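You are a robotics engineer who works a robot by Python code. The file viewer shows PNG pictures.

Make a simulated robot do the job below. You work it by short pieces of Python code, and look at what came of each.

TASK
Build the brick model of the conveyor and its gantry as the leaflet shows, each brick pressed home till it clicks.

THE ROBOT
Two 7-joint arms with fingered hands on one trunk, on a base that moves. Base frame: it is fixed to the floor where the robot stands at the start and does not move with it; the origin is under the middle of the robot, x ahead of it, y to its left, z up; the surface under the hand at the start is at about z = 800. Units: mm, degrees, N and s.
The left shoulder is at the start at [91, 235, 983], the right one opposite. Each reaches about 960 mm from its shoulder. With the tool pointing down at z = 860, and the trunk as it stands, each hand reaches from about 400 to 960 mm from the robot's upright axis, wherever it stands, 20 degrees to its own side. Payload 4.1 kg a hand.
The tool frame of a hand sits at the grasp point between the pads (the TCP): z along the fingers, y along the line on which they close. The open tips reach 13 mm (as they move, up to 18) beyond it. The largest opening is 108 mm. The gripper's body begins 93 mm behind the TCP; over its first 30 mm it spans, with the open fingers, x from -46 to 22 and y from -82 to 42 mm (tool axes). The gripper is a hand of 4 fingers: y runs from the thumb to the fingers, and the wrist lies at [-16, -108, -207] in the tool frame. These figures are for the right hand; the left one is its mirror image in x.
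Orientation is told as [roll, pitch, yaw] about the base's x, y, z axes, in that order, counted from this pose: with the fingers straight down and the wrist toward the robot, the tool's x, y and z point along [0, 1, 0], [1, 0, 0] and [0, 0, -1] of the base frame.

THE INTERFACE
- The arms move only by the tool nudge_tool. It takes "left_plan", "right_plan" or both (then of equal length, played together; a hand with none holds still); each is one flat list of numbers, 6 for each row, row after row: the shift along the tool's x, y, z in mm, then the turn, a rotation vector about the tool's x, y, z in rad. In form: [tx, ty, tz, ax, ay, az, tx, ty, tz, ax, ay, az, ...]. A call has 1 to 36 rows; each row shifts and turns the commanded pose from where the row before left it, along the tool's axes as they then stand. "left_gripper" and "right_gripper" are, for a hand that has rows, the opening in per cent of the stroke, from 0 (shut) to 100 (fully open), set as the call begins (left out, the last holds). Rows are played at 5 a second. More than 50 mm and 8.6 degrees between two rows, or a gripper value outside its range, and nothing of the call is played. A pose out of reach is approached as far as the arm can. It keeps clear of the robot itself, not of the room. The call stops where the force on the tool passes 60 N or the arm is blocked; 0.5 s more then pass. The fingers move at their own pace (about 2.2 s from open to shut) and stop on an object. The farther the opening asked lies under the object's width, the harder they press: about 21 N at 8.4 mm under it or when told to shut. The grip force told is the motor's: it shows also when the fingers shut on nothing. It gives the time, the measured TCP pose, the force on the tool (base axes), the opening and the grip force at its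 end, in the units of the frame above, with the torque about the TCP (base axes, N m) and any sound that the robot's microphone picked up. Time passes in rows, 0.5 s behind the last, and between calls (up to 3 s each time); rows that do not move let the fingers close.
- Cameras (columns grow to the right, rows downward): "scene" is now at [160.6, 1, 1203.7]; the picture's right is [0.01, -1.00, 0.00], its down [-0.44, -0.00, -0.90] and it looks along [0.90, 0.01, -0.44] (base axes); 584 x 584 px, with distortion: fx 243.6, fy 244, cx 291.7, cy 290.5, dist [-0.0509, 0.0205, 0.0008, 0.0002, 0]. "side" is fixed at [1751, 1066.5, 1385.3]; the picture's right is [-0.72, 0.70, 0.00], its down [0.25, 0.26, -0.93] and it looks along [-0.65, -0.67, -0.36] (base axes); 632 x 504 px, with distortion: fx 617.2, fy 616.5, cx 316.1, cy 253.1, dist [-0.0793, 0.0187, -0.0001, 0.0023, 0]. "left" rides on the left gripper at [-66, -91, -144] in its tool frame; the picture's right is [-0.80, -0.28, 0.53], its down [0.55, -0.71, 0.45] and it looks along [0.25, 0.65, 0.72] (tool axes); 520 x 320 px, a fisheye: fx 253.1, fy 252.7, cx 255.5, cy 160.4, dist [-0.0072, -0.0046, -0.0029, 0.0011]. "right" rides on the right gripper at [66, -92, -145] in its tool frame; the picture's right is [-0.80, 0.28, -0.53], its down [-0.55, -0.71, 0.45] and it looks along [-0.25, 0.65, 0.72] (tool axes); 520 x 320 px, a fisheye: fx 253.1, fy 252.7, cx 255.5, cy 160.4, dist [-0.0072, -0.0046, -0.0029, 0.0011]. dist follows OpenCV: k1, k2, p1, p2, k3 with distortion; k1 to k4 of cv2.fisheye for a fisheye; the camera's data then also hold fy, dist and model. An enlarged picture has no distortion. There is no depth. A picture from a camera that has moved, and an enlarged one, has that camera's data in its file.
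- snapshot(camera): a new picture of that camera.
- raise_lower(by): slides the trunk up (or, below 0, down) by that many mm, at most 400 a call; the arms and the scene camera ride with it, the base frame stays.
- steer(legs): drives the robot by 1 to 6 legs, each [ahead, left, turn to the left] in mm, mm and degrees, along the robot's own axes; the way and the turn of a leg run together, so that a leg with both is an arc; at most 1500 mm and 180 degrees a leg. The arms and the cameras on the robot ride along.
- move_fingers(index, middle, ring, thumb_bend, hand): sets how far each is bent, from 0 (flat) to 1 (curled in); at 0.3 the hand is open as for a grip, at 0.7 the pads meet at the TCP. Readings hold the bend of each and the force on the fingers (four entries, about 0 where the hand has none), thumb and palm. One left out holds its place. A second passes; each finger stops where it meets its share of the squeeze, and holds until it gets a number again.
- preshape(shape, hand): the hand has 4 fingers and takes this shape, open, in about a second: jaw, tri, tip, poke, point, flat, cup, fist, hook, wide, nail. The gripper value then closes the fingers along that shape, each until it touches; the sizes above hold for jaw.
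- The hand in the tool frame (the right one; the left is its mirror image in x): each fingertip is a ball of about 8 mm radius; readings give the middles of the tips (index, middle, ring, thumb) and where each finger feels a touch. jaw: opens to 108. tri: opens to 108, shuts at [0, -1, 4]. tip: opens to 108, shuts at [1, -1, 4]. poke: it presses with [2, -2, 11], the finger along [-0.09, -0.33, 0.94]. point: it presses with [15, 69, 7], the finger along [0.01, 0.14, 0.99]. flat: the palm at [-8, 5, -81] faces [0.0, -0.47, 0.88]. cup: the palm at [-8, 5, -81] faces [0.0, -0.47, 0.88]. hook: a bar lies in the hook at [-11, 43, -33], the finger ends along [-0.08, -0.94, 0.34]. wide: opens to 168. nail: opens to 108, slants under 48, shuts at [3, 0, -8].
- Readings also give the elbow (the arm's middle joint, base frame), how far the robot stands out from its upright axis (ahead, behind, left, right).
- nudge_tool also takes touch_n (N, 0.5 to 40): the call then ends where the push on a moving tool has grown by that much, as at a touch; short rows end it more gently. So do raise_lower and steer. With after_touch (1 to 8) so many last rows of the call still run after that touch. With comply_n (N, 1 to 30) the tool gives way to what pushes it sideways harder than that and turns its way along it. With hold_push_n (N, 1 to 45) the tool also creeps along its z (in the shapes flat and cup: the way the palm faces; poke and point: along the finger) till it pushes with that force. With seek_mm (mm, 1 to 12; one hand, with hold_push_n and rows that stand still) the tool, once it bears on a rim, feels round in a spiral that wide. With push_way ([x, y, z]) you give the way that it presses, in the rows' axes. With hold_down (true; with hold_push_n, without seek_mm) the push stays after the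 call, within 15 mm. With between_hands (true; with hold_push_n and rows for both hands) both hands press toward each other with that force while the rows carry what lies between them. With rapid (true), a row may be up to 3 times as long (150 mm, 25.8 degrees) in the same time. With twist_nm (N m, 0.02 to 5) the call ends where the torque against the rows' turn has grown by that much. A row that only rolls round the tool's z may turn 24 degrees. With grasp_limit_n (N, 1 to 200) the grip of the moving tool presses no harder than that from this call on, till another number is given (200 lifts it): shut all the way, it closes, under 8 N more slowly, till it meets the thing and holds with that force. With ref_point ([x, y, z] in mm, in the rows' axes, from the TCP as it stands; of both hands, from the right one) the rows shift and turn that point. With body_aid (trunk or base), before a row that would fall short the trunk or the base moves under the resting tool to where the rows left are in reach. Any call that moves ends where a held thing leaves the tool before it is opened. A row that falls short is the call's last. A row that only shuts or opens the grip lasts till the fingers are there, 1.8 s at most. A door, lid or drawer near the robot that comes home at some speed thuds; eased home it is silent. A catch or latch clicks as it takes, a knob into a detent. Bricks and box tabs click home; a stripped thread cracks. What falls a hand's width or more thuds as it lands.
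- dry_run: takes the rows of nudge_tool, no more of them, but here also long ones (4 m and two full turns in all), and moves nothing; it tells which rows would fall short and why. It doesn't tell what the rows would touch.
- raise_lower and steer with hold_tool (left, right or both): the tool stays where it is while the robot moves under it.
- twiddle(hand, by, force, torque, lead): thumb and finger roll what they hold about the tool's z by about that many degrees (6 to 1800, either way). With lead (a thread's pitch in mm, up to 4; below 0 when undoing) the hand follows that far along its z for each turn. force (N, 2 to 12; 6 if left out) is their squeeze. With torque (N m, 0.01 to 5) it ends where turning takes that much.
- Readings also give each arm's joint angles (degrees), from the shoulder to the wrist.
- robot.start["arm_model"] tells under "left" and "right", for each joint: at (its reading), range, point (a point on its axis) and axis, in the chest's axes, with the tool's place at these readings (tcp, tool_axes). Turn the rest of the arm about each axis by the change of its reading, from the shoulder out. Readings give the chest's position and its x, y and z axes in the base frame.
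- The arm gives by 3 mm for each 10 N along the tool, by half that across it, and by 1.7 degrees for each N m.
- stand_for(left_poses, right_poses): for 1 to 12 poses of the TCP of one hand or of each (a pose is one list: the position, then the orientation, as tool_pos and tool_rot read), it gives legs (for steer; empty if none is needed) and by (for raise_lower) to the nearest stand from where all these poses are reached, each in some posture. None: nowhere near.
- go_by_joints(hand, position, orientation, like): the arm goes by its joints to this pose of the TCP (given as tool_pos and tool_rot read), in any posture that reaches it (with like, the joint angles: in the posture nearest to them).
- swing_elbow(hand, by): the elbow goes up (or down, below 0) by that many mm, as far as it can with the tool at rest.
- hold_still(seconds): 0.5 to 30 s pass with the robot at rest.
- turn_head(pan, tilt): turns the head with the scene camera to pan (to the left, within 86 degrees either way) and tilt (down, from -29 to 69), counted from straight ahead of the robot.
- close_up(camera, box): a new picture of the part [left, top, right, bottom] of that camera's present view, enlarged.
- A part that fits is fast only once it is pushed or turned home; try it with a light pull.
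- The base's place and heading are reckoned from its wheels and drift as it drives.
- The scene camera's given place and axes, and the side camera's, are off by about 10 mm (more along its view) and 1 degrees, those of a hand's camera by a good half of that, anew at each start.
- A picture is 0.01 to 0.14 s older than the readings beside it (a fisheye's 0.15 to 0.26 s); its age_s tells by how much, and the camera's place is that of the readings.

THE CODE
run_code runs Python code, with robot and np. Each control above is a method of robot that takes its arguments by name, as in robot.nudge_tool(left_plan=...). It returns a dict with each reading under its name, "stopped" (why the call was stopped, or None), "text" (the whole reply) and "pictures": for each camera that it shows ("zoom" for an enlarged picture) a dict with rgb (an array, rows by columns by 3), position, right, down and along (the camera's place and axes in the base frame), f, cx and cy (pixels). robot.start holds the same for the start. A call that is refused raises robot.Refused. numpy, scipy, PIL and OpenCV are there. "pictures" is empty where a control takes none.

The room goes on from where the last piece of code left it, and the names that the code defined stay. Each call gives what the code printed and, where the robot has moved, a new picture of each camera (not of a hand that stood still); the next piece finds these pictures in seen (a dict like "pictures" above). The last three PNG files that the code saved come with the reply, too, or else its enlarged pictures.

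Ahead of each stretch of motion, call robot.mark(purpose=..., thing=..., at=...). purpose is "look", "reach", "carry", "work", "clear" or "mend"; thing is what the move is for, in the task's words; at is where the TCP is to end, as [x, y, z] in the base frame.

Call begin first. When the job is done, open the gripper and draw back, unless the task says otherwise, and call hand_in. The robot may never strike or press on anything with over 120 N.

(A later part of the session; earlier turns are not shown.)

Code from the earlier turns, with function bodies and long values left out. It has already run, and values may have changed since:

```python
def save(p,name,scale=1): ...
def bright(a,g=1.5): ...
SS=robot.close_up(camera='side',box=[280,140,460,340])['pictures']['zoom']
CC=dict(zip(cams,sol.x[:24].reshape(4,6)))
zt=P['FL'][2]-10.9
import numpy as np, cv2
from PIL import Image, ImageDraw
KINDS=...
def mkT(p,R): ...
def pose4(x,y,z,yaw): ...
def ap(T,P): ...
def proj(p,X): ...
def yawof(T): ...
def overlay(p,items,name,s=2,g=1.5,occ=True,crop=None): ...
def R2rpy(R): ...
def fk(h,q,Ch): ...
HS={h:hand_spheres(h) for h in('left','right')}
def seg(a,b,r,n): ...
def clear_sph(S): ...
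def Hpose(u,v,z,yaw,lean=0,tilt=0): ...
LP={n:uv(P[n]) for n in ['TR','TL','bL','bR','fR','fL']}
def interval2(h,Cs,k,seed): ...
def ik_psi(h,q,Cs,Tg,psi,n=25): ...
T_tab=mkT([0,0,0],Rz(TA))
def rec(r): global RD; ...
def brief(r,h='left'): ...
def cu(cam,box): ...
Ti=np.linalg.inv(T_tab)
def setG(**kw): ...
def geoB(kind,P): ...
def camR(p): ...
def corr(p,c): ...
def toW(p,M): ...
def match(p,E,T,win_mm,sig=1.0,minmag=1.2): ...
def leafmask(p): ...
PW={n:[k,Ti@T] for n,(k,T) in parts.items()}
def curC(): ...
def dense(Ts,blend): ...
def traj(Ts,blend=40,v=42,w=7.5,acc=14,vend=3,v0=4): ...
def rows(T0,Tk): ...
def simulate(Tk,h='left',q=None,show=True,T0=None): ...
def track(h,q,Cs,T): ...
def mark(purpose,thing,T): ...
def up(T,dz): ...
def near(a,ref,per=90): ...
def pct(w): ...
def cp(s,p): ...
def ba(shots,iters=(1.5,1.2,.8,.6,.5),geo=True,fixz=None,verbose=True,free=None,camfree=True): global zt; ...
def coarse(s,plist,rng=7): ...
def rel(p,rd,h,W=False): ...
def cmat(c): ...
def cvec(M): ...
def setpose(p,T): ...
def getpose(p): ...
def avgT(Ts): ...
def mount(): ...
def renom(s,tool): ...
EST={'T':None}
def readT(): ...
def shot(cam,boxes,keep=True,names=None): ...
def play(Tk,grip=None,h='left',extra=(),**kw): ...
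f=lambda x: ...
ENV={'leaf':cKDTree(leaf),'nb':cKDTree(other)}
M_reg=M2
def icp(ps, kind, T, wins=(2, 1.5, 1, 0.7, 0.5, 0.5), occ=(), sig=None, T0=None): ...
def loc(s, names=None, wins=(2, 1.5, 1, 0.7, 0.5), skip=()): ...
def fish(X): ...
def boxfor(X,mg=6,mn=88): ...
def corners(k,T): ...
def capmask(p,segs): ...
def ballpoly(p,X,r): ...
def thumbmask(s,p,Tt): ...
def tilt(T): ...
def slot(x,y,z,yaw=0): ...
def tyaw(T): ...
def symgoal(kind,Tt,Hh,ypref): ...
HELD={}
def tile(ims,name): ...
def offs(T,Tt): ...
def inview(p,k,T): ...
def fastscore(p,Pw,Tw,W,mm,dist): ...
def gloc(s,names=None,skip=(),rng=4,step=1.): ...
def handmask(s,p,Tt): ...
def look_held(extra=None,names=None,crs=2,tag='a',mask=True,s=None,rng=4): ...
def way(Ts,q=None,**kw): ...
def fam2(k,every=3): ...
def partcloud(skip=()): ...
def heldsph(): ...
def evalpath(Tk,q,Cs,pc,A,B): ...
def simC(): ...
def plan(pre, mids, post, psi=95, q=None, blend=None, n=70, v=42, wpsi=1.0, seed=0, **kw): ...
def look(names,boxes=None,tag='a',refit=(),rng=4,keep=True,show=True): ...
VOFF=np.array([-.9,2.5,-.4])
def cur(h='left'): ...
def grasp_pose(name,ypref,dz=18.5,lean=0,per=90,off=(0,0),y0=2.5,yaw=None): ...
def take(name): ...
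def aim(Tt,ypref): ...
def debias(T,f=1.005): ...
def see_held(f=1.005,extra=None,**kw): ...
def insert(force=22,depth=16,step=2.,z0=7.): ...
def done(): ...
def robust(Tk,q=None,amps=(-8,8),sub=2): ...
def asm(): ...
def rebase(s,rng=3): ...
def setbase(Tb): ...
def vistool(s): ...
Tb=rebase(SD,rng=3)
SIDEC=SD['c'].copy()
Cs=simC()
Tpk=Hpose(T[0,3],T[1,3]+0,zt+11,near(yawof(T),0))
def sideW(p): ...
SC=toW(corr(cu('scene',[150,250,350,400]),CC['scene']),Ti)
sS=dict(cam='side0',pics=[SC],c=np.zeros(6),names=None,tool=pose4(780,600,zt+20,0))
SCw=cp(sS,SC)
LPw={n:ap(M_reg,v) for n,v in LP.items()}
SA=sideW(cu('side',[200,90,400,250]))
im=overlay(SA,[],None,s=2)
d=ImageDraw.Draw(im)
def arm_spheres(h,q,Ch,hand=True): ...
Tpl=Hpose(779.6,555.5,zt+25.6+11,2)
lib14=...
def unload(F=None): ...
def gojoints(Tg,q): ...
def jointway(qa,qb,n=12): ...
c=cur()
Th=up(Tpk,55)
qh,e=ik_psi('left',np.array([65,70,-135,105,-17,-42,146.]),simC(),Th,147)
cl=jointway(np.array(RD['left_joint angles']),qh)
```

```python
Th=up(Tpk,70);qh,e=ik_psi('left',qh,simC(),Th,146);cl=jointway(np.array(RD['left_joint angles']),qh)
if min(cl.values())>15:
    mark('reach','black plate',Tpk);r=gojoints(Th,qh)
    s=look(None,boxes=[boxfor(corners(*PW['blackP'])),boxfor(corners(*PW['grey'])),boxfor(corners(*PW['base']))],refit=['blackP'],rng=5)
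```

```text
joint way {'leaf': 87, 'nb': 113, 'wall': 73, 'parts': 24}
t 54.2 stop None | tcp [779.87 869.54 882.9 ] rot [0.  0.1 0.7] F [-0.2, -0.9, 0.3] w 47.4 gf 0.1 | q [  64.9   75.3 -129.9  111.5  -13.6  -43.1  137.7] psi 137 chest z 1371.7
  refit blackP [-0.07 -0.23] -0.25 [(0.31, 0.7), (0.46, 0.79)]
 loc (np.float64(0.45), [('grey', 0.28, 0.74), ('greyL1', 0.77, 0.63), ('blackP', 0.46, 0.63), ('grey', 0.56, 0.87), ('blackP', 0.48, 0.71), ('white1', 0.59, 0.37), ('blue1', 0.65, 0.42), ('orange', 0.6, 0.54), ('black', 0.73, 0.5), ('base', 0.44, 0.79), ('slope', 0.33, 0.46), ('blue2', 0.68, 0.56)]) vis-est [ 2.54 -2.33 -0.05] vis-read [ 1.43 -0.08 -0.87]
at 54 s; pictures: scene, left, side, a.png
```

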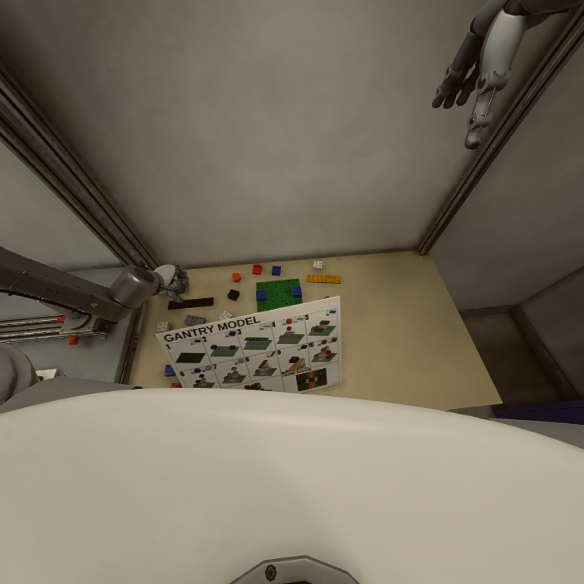

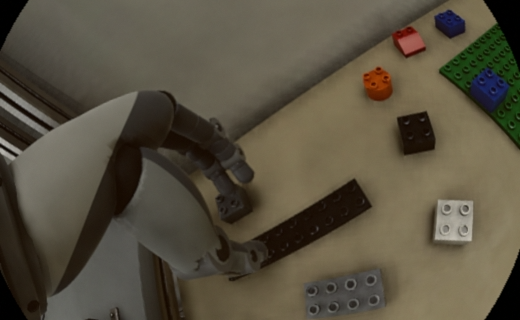

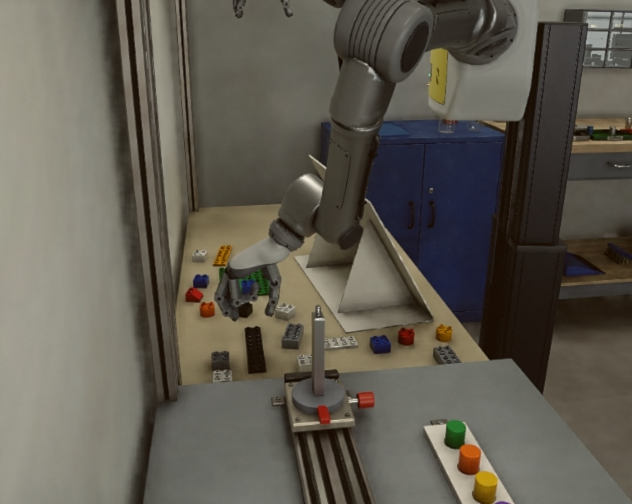

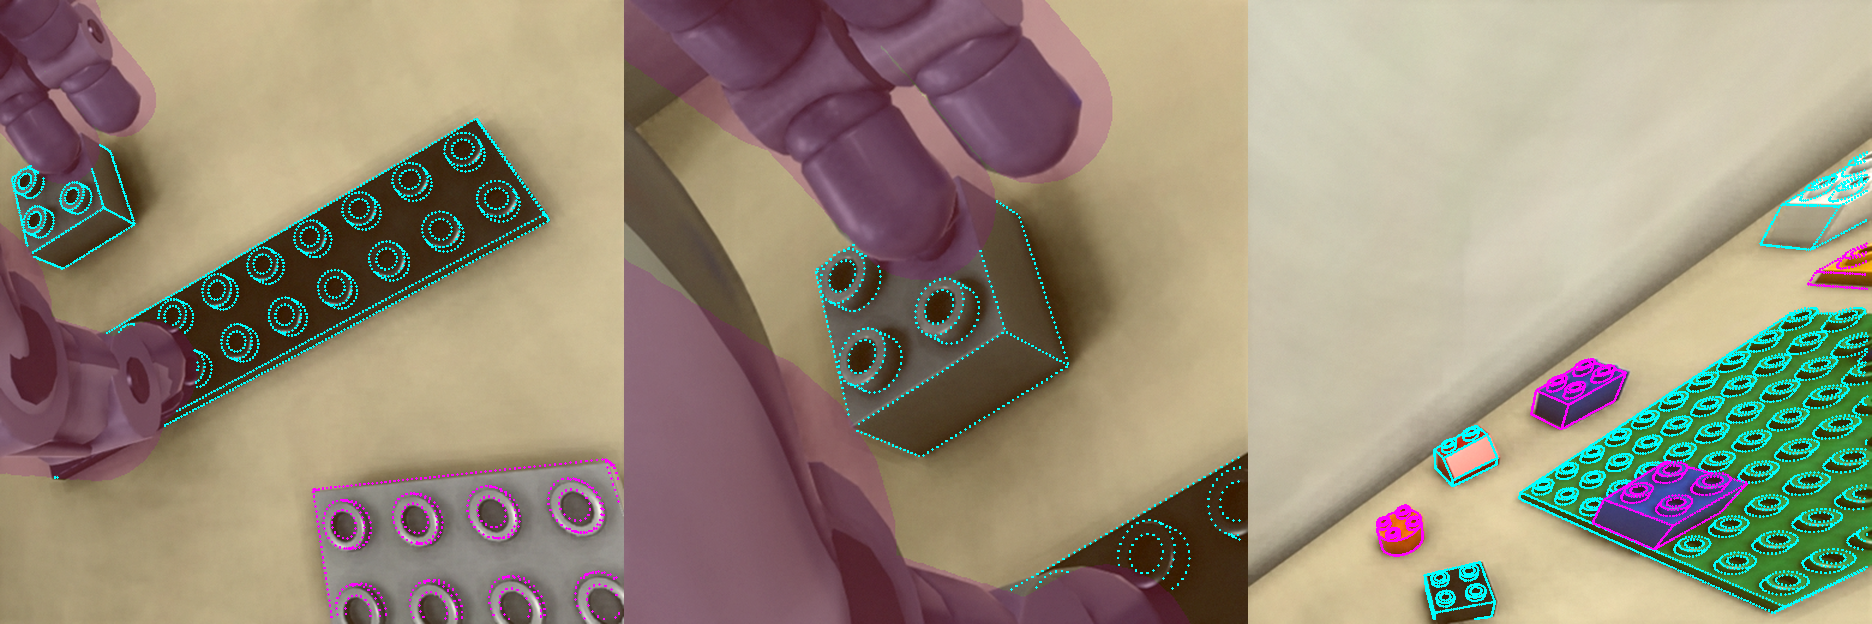

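```python
Tg=grasp_pose('blackP',0,dz=11,per=180,y0=2.0)
Tk=traj([cur(),up(Tg,30),up(Tg,5)],blend=12,v=25,acc=9,vend=3);simulate(Tk);r=play(Tk,grip=pct(43))
r=play([up(Tg,z) for z in(3,1.5,0,-1.5,-3,-4.5)],touch_n=3);print(r['left_finger forces'],r['left_fingertips'],r.get('left_touch'))
r=play([cur()]*3,grip=0,grasp_limit_n=12,hold_push_n=4);print(r['left_finger forces'],r['left_fingertips'],r.get('left_touch'))
take('blackP');T=see_held(f=1.0,extra=[boxfor(corners(*PW['greyL1'])),boxfor(corners(*PW['black']))]);print(T[:3,3],tilt(T),yawof(T),cur()[:3,3])
```

```text
sim n 16 err 0.0 worst {'leaf': (92, 0), 'nb': (73, 15), 'wall': (107, 5)} q [ 22.  62. -55.  66. -57.  52.  75.] psi [137, 137, 114, 101, 96, 95, 95] maxdq 29.0
t 57.9 stop None | tcp [777.67 868.85 822.6 ] rot [  0.6  -0.5 -90. ] F [-0.7, 0.4, 7.8] w 44.6 gf 0.2 | q [ 24.6  64.3 -61.7  68.1 -50.4  48.8  72.6] psi 100 chest z 1368.6
   !! off by [-0.73 -0.71  5.51]
t 58.8 stop stopped in row 1 (left hand): the force on the tool changed by as much as was asked; the commanded pose now lies on the row's line, as far along as the tool got | tcp [776.05 868.19 821.3 ] rot [  0.5  -0.7 -90.1] F [-0.3, 0.2, 3.1] w 43.7 gf 0.0 | q [ 24.5  64.4 -61.7  68.1 -50.3  49.   72.4] psi 100 chest z 1368.0
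   > stopped in row 1 (left hand): the force on the tool changed by as much as was asked; the commanded pose now lies on the row's line, as far along as the tool got
[0.2, 2.0, 0.0, 0.1, 0.1, 0.0] [[-10.3, 29.0, 3.7], [9.1, 31.1, 5.0], [27.7, -9.1, -59.8], [1.5, -30.0, 4.1]] [None, [8.9, 30.1, 10.9], None, None]
t 60.0 stop None | tcp [776.45 868.84 821.5 ] rot [  0.6  -0.2 -90.1] F [-1.6, -2.0, 6.2] w 38.0 gf 4.8 | q [ 24.8  64.6 -61.9  68.3 -50.6  48.8  72.9] psi 100 chest z 1369.8
[3.9, 3.7, 0.0, 0.0, 6.0, 0.0] [[-10.1, 23.8, 5.4], [10.2, 25.9, 3.9], [27.0, -7.6, -62.4], [2.1, -30.1, 2.1]] [[-9.6, 24.0, 13.1], [7.7, 24.1, 12.8], None, [8.3, -33.2, 11.9]]
 loc (np.float64(0.47), [('grey', 0.43, 0.67), ('greyL1', 0.45, 0.77), ('white2', 1.33, 0.57), ('greyL1', 0.69, 0.85), ('black', 0.23, 0.5), ('base', 0.48, 0.67), ('blue2', 0.57, 0.45)]) vis-est [ 1.66 -0.49 -0.08] vis-read [ 0.76  2.01 -0.48]
 held [(0.35, 0.54)] sd [0.14 0.13 0.28 0.25 0.46 0.11] in tool [ 1.84 -5.42 19.68] slip [-5.14 -1.08  0.34] [0.16 0.3  0.02]
[779.15 876.13 801.31] [ 0.24 -0.11] -90.06884589054665 [777.21 870.85 821.02]
at 60 s; pictures: scene, left, side, a.png
```

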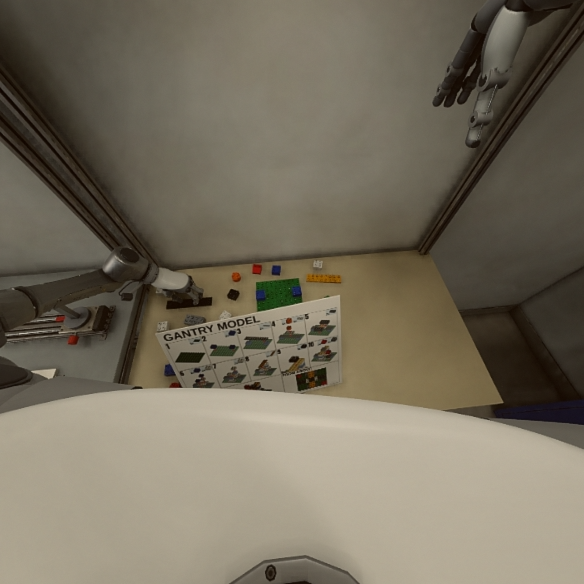

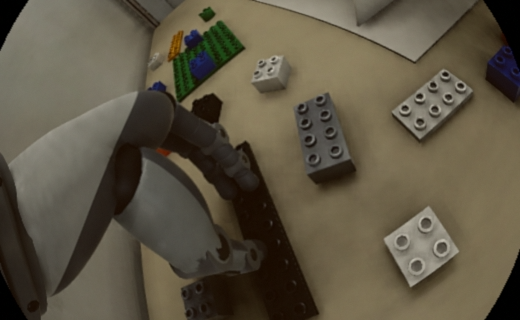

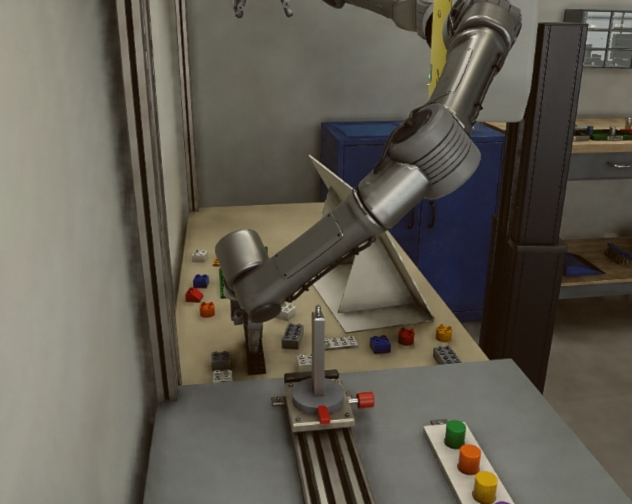

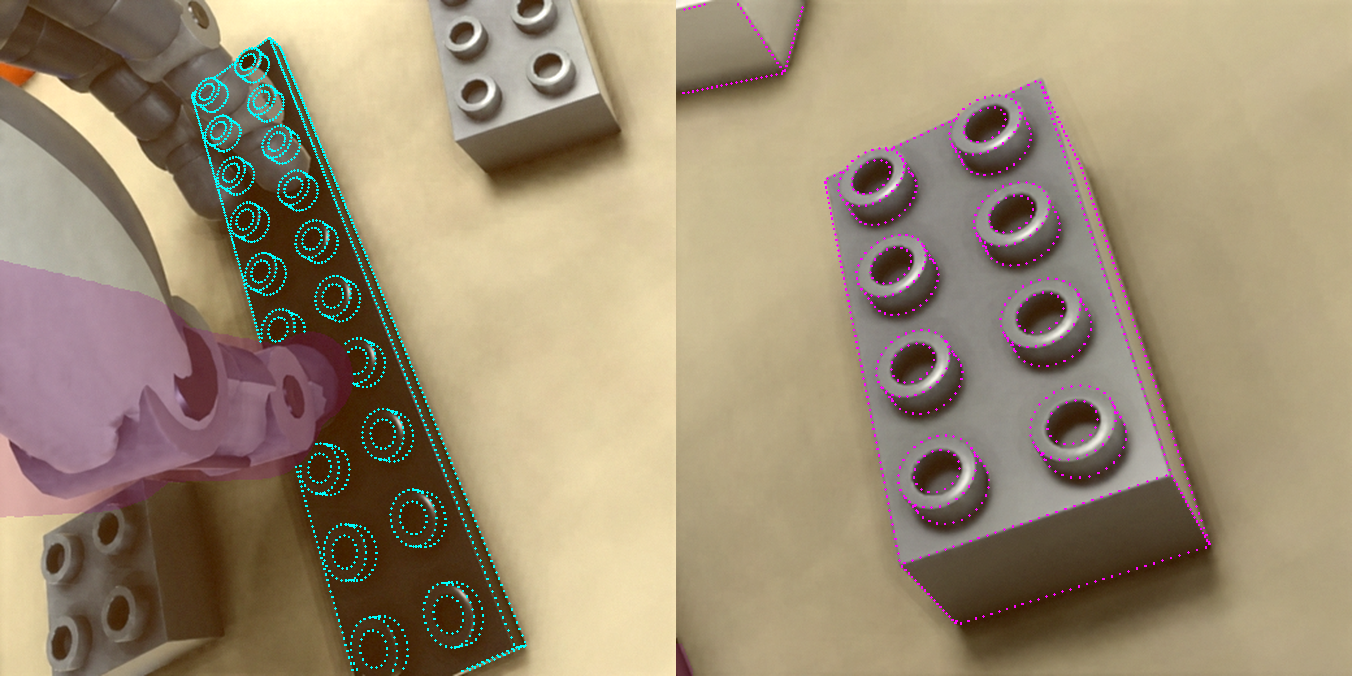

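```python
PW['blackP']=['p210',pose4(T[0,3],T[1,3],zt,yawof(T))];HELD.clear()
def grasp_pose(name,ypref,dz=18.5,lean=0,off=(0,0),y0=2.5,yaw=None):
    k,T=PW[name];yw=near(yawof(T),ypref,90) if yaw is None else yaw;assert abs(yw-ypref)<25,(yw,ypref)
    c=ap(T,[off[0],off[1],0]);Tg=Hpose(c[0],c[1],zt+dz-4,yw,lean)
    Tg=Tg@mkT([-.3,y0,-4],np.eye(3));w=np.abs(Tg[:3,1]@T[:3,:2])@(np.array(KINDS[k][:2])*16.)
    print(' grasp',name,'yaw',round(yw,1),'width across',round(w),Tg[:3,3]);return Tg
Tg=grasp_pose('blackP',0,dz=11,y0=2.0);c=cur()
Tk,q1,cl=plan([c,up(c,28)],[(779,874,858,-45)],[up(Tg,36)],psi=146,n=90,wpsi=1,wj=0,blend=[12,20],w=8)
robust(Tk)
```

```text
grasp blackP yaw -0.1 width across 32 [781.15 875.83 812.09]
plan n 16 x [ 0.5 -0.2 -0.3 -0.   0.5 -0.3] clear {'leaf': 92, 'nb': 73, 'wall': 102, 'parts': 24} err 0.0 psi 134 J6max 50 dq 17 q [  57.   74. -122.  106.  -15.  -41.  136.]
 robust (leaf,nb,wall,psi,J6) [(88, 74, 102, 127, -41), (92, 72, 102, 138, -41)]
at 60 s; pictures: none, as the robot has not moved
```

```python
mark('mend','black plate',up(Tg,36));EST['T']=up(c,-2)
r=play(Tk,grip=pct(43),grasp_limit_n=200)
def swing_to(psi):
    Cs=simC();q=np.array(RD['left_joint angles']);q2,e=ik_psi('left',q,Cs,fk('left',q,Cs)[0],psi);by=fk('left',q2,Cs)[1][3][2]-fk('left',q,Cs)[1][3][2]
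    print(' swing by',round(by),q2.round(),clear_sph(arm_spheres('left',q2,Cs)));r=rec(robot.swing_elbow(hand='left',by=float(by)));brief(r);print([l for l in r['text'].split('\n') if 'elbow' in l]);return r
if r['stopped'] is None:
    r=swing_to(147)
    s=look(None,boxes=[boxfor(corners(*PW['blackP'])),boxfor(corners(*PW['greyL1'])),boxfor(corners(*PW['black']))],refit=['blackP'],rng=5)
```

```text
t 63.6 stop None | tcp [780.34 874.77 848.4 ] rot [ 0.  -0.3  0.1] F [0.9, 0.9, 0.0] w 42.2 gf 0.0 | q [  52.    74.5 -116.5  106.5  -14.4  -41.7  132.1] psi 131 chest z 1371.7
 swing by 35 [  69.   69. -140.  105.  -21.  -43.  152.] {'leaf': 89.92360213688542, 'nb': 108.35000352046058, 'wall': 116.20692056525957}
t 64.6 stop None | tcp [780.29 873.63 848.2 ] rot [-0.1 -0.3  0. ] F [-0.3, -0.3, 0.2] w 42.2 gf 0.0 | q [  66.8   70.1 -137.1  105.5  -20.2  -42.5  148.6] psi 144 chest z 1367.4
['left_elbow: [1109.4, 491.2, 1350.8]', 'right_elbow: [386.7, -282.1, 1472.8]']
  refit blackP [0.47 3.19] -0.31 [(0.29, 0.74), (0.14, 0.94)]
 loc (np.float64(0.41), [('grey', 0.35, 0.58), ('greyL1', 0.62, 0.94), ('greyL1', 0.74, 0.91), ('blackP', 1.17, 0.62), ('orange', 0.4, 0.83), ('black', 0.39, 0.83)]) vis-est [ 1.68 -2.37 -1.13] vis-read [ 2.54 -0.17 -1.24]
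at 65 s; pictures: scene, left, side, a.png
```

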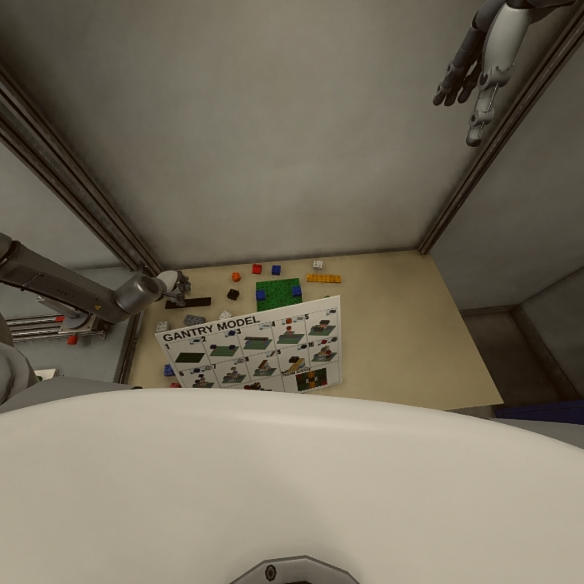

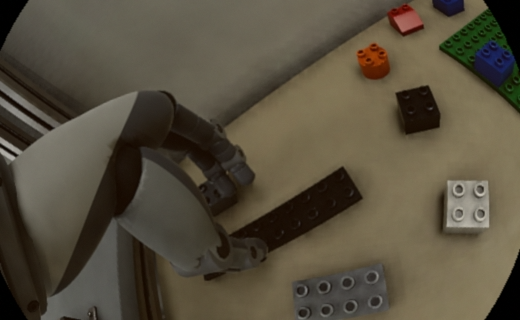

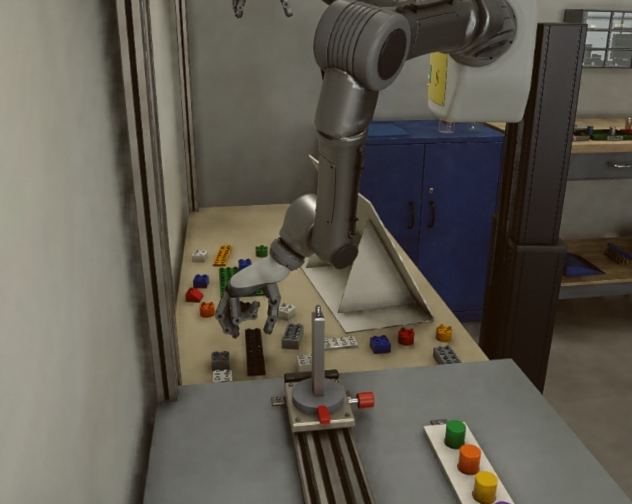

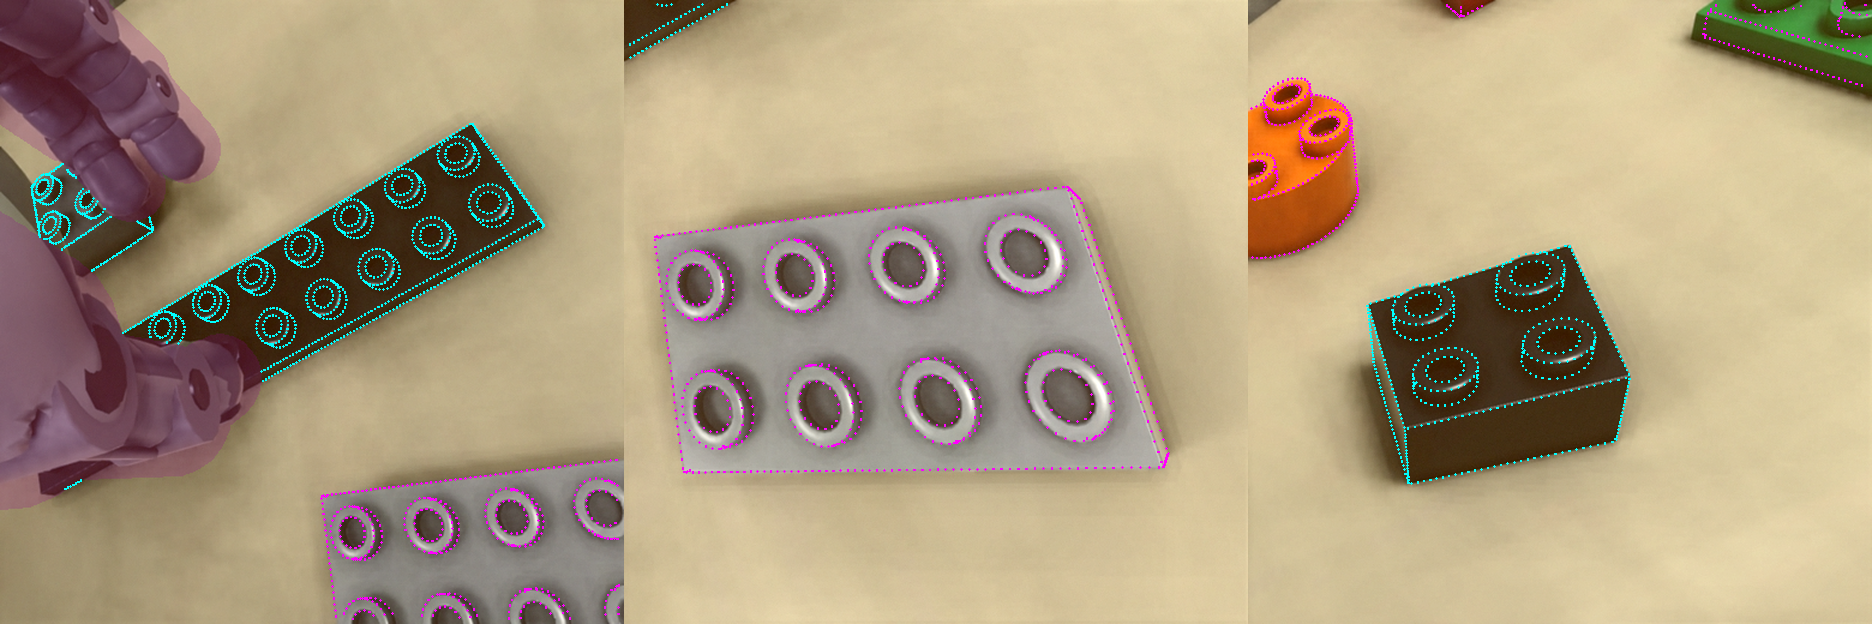

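```python
Tg=grasp_pose('blackP',0,dz=11,y0=1.5);assert abs(tyaw(Tg)-tyaw(cur()))<5
mark('reach','black plate',Tg)
Tk=traj([cur(),up(Tg,20),up(Tg,5)],blend=8,v=16,acc=7,vend=3);r=play(Tk)
r=play([up(Tg,z) for z in(3,1.5,0,-1.5,-3,-4.5)],touch_n=3);print(r['left_finger forces'],r['left_fingertips'],r.get('left_touch'))
if r['left_tool_pos'][2]<816:
    r=play([cur()]*4,grip=0,grasp_limit_n=12,hold_push_n=4);print(r['left_finger forces'],r['left_fingertips'],r.get('left_touch'))
    take('blackP');T=see_held(f=1.0,extra=[boxfor(corners(*PW['greyL1'])),boxfor(corners(*PW['black']))]);print(T[:3,3],tilt(T),yawof(T),cur()[:3,3])
```

```text
grasp blackP yaw -0.4 width across 32 [781.12 879.01 812.09]
t 65.6 stop None | tcp [779.76 878.89 819.  ] rot [0.2 0.3 0. ] F [-0.4, -0.4, -0.3] w 42.2 gf 0.0 | q [  58.4   69.1 -129.1  100.3  -20.3  -40.3  145.6] psi 141 chest z 1372.1
t 67.4 stop stopped in row 6 (left hand): the force on the tool changed by as much as was asked; the commanded pose now lies on the row's line, as far along as the tool got | tcp [778.87 881.2  813.1 ] rot [0.1 0.3 0. ] F [-0.4, 0.0, 0.9] w 43.0 gf 0.0 | q [  52.7   70.2 -121.5  100.   -18.8  -39.9  139.9] psi 136 chest z 1370.5
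   > stopped in row 6 (left hand): the force on the tool changed by as much as was asked; the commanded pose now lies on the row's line, as far along as the tool got
[0.2, 0.1, 0.1, 0.0, 0.2, 0.0] [[-10.7, 29.4, 3.7], [9.7, 28.5, 3.5], [27.6, -7.8, -59.6], [1.9, -30.0, 3.5]] None
t 69.1 stop None | tcp [778.62 878.94 813.8 ] rot [0.1 0.3 0. ] F [-0.8, 0.6, 4.9] w 24.4 gf 5.2 | q [  52.7   70.2 -121.4  100.1  -18.7  -39.9  139.7] psi 136 chest z 1370.8
[1.9, 2.6, 0.0, 0.1, 6.1, 0.0] [[-8.5, 18.5, 4.4], [9.6, 18.0, 4.1], [26.6, -7.2, -62.9], [1.1, -22.0, 3.9]] [[-9.2, 13.5, 7.8], [9.2, 14.2, 7.7], None, [1.1, -18.0, 7.6]]
 loc (np.float64(0.49), [('greyL1', 0.54, 0.92), ('greyL1', 0.7, 0.92), ('orange', 0.32, 0.85), ('black', 0.45, 0.85), ('slope', 0.26, 0.75)]) vis-est [ 2.37 -1.83 -1.56] vis-read [ 1.47  0.67 -1.96]
 held [(0.31, 0.67)] sd [0.23 0.09 0.35 0.42 0.43 0.25] in tool [-0.43 -1.8  11.17] slip [-1.69 -3.78  1.16] [ 0.58 -0.1   0.96]
[778.21 879.21 800.68] [-0.46  0.03] -89.4075755541271 [780.09 879.61 811.84]
at 69 s; pictures: scene, left, side, a.png
```

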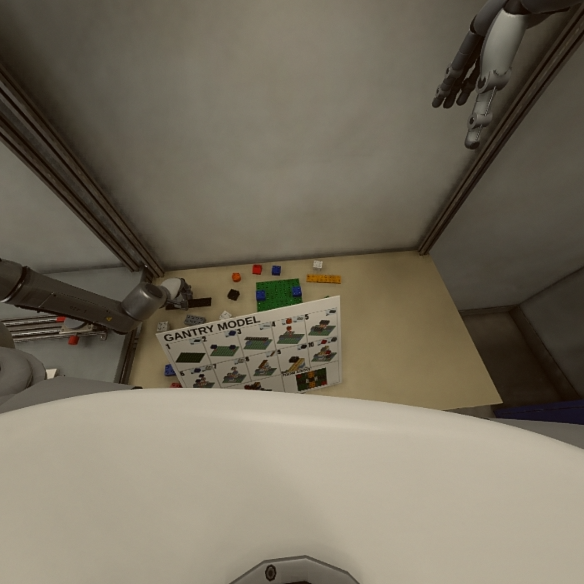

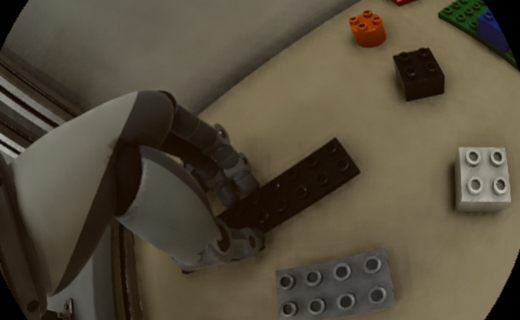

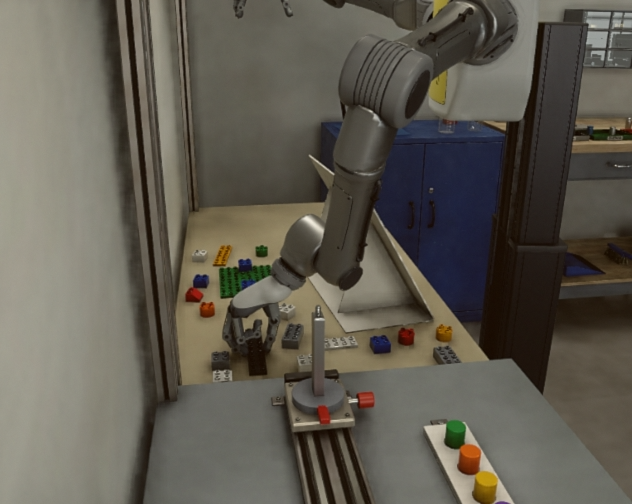

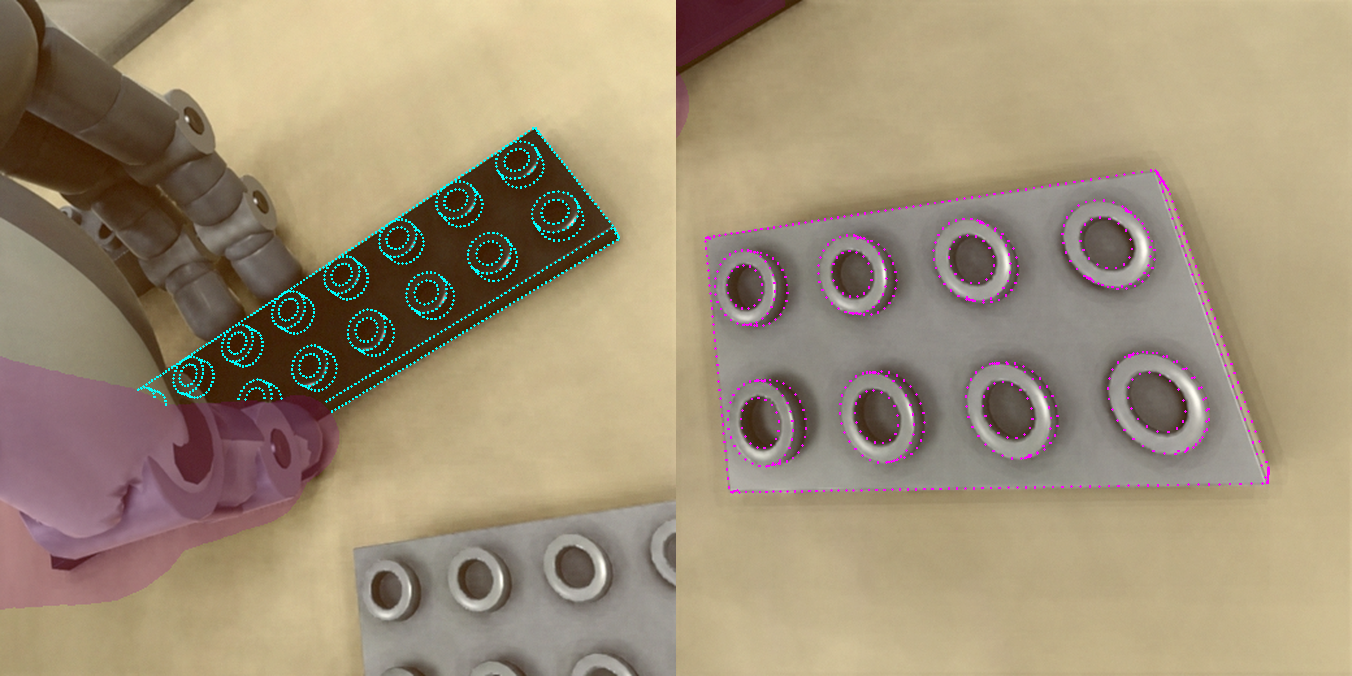

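```python
HELD['label']='black plate';Tp=aim(slot(0,0,25.6),0);mark('carry','black plate',Tp)
c=cur();EST['T']=up(c,-1.5);r=play([up(c,z) for z in(1,5,12,20,26)]);print(r['left_finger forces'],r['left_fingertips'],r.get('left_touch'))
T=see_held(f=1.0,extra=[boxfor(corners(*PW['greyL1'])),boxfor(corners(*PW['black']))]);print(T[:3,3],tilt(T),yawof(T),cur()[:3,3])
```

```text
t 70.5 stop stopped in row 5 (left hand): the held thing left the tool; the commanded pose is now the measured one | tcp [778.7  877.28 828.8 ] rot [0.1 0.3 0. ] F [-0.2, -0.5, 0.8] w 10.2 gf 0.1 | q [  53.7   72.  -121.2  102.8  -17.4  -40.4  137.7] psi 135 chest z 1369.8
   > stopped in row 5 (left hand): the held thing left the tool; the commanded pose is now the measured one
[0.0, 0.0, 0.1, 0.1, 0.0, 0.0] [[-8.9, 13.3, 4.5], [9.4, 9.8, 4.6], [26.6, -8.9, -59.3], [0.4, -13.2, 2.6]] None
 loc (np.float64(0.48), [('greyL1', 0.69, 0.84), ('greyL1', 0.73, 0.92), ('orange', 0.32, 0.85), ('black', 0.38, 0.84), ('slope', 0.24, 0.77)]) vis-est [ 2.8  -0.32 -1.67] vis-read [ 1.9   2.18 -2.07]
 held [(0.44, 0.37)] sd [0.58 0.12 1.01 0.85 0.88 0.47] in tool [ 1.21 -3.13 22.4 ] slip [ -1.7   -1.48 -11.2 ] [7.28 2.45 0.36]
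('offset', array([-325.2 ,    7.55,  -22.33]), 'rot', array([ 7.83,  2.33, -0.74]))
[777.33 880.73 804.35] [-7.77 -2.51] -88.84919428461048 [780.59 879.46 826.73]
at 71 s; pictures: scene, left, side, a.png
```

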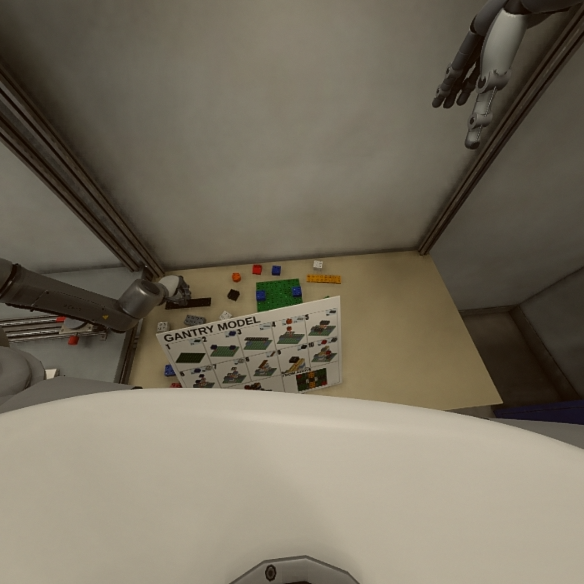

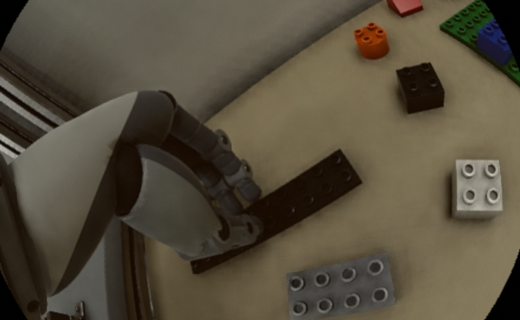

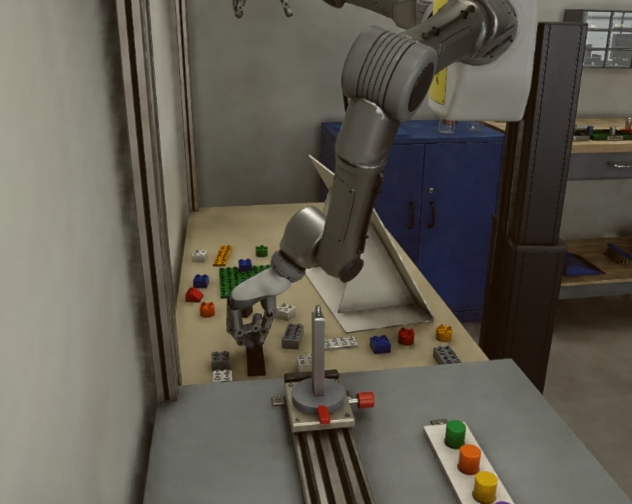

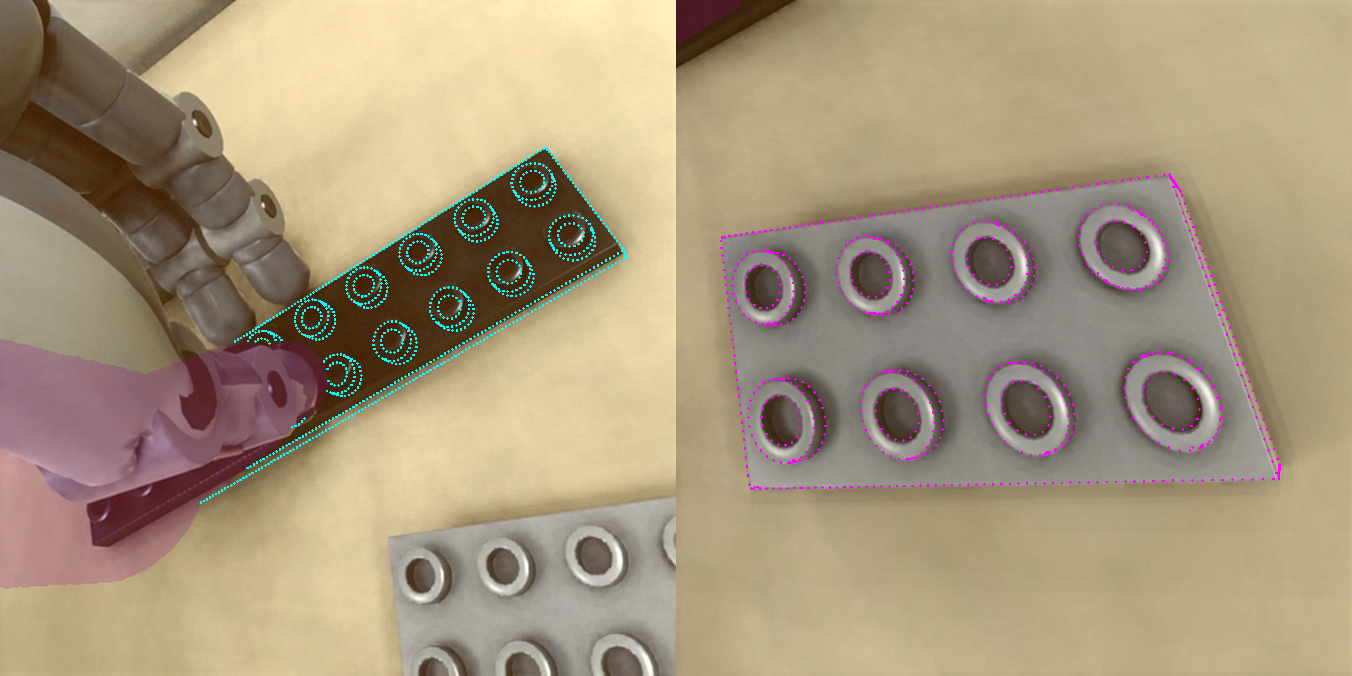

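```python
HELD.clear();PW['blackP']=['p210',pose4(778.2,879.3,zt,-89.4)]
c=cur();mark('mend','black plate',up(c,20));r=play([up(c,8),up(c,17),up(c,21)])
r=rec(robot.preshape(shape='nail',hand='left'));print(r['left_fingertips'],r['left_grip_width'])
r=play([cur()],grip=pct(42));print(r['left_fingertips'],r['left_bend'])
s=look(None,boxes=[boxfor(corners(*PW['blackP'])),[195,135,285,290],boxfor(corners(*PW['greyL1'])),boxfor(corners(*PW['black']))],refit=['blackP'],rng=3)
p=cu('side',[195,255,300,339]);save(bright(p['rgb'],2),'b.png',2)
```

```text
t 71.8 stop None | tcp [777.38 878.8  849.3 ] rot [0.2 0.3 0. ] F [-0.3, 0.1, 0.2] w 0.0 gf 12.2 | q [  55.5   74.4 -121.5  106.4  -15.5  -41.1  135.3] psi 135 chest z 1369.8
[[-1.0, 57.3, 5.9], [10.3, -4.5, -48.6], [27.3, -8.0, -61.1], [6.7, -56.8, 3.0]] 104.7
t 74.8 stop None | tcp [777.36 878.66 849.2 ] rot [0.1 0.3 0. ] F [0.2, 0.6, 0.3] w 41.4 gf 0.0 | q [  55.5   74.3 -121.4  106.4  -15.6  -41.1  135.3] psi 134 chest z 1369.8
[[-1.4, 27.3, -6.7], [10.3, -4.2, -51.4], [26.5, -7.9, -58.6], [1.0, -30.3, -9.1]] [0.62, 0.93, 0.95, 0.3]
  refit blackP [1.28 1.28] -0.93 [(0.29, 0.71), (0.27, 0.74), (0.14, 0.93)]
 loc (np.float64(0.37), [('grey', 0.25, 0.46), ('greyL1', 0.66, 0.91), ('grey', 0.3, 0.45), ('greyL1', 0.57, 0.92), ('greyL1', 0.75, 0.94), ('orange', 0.38, 0.85), ('black', 0.34, 0.82)]) vis-est [-0.58 -1.15  0.08] vis-read [ 2.66 -0.35 -1.39]
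at 75 s; pictures: scene, left, side, a.png, b.png
```

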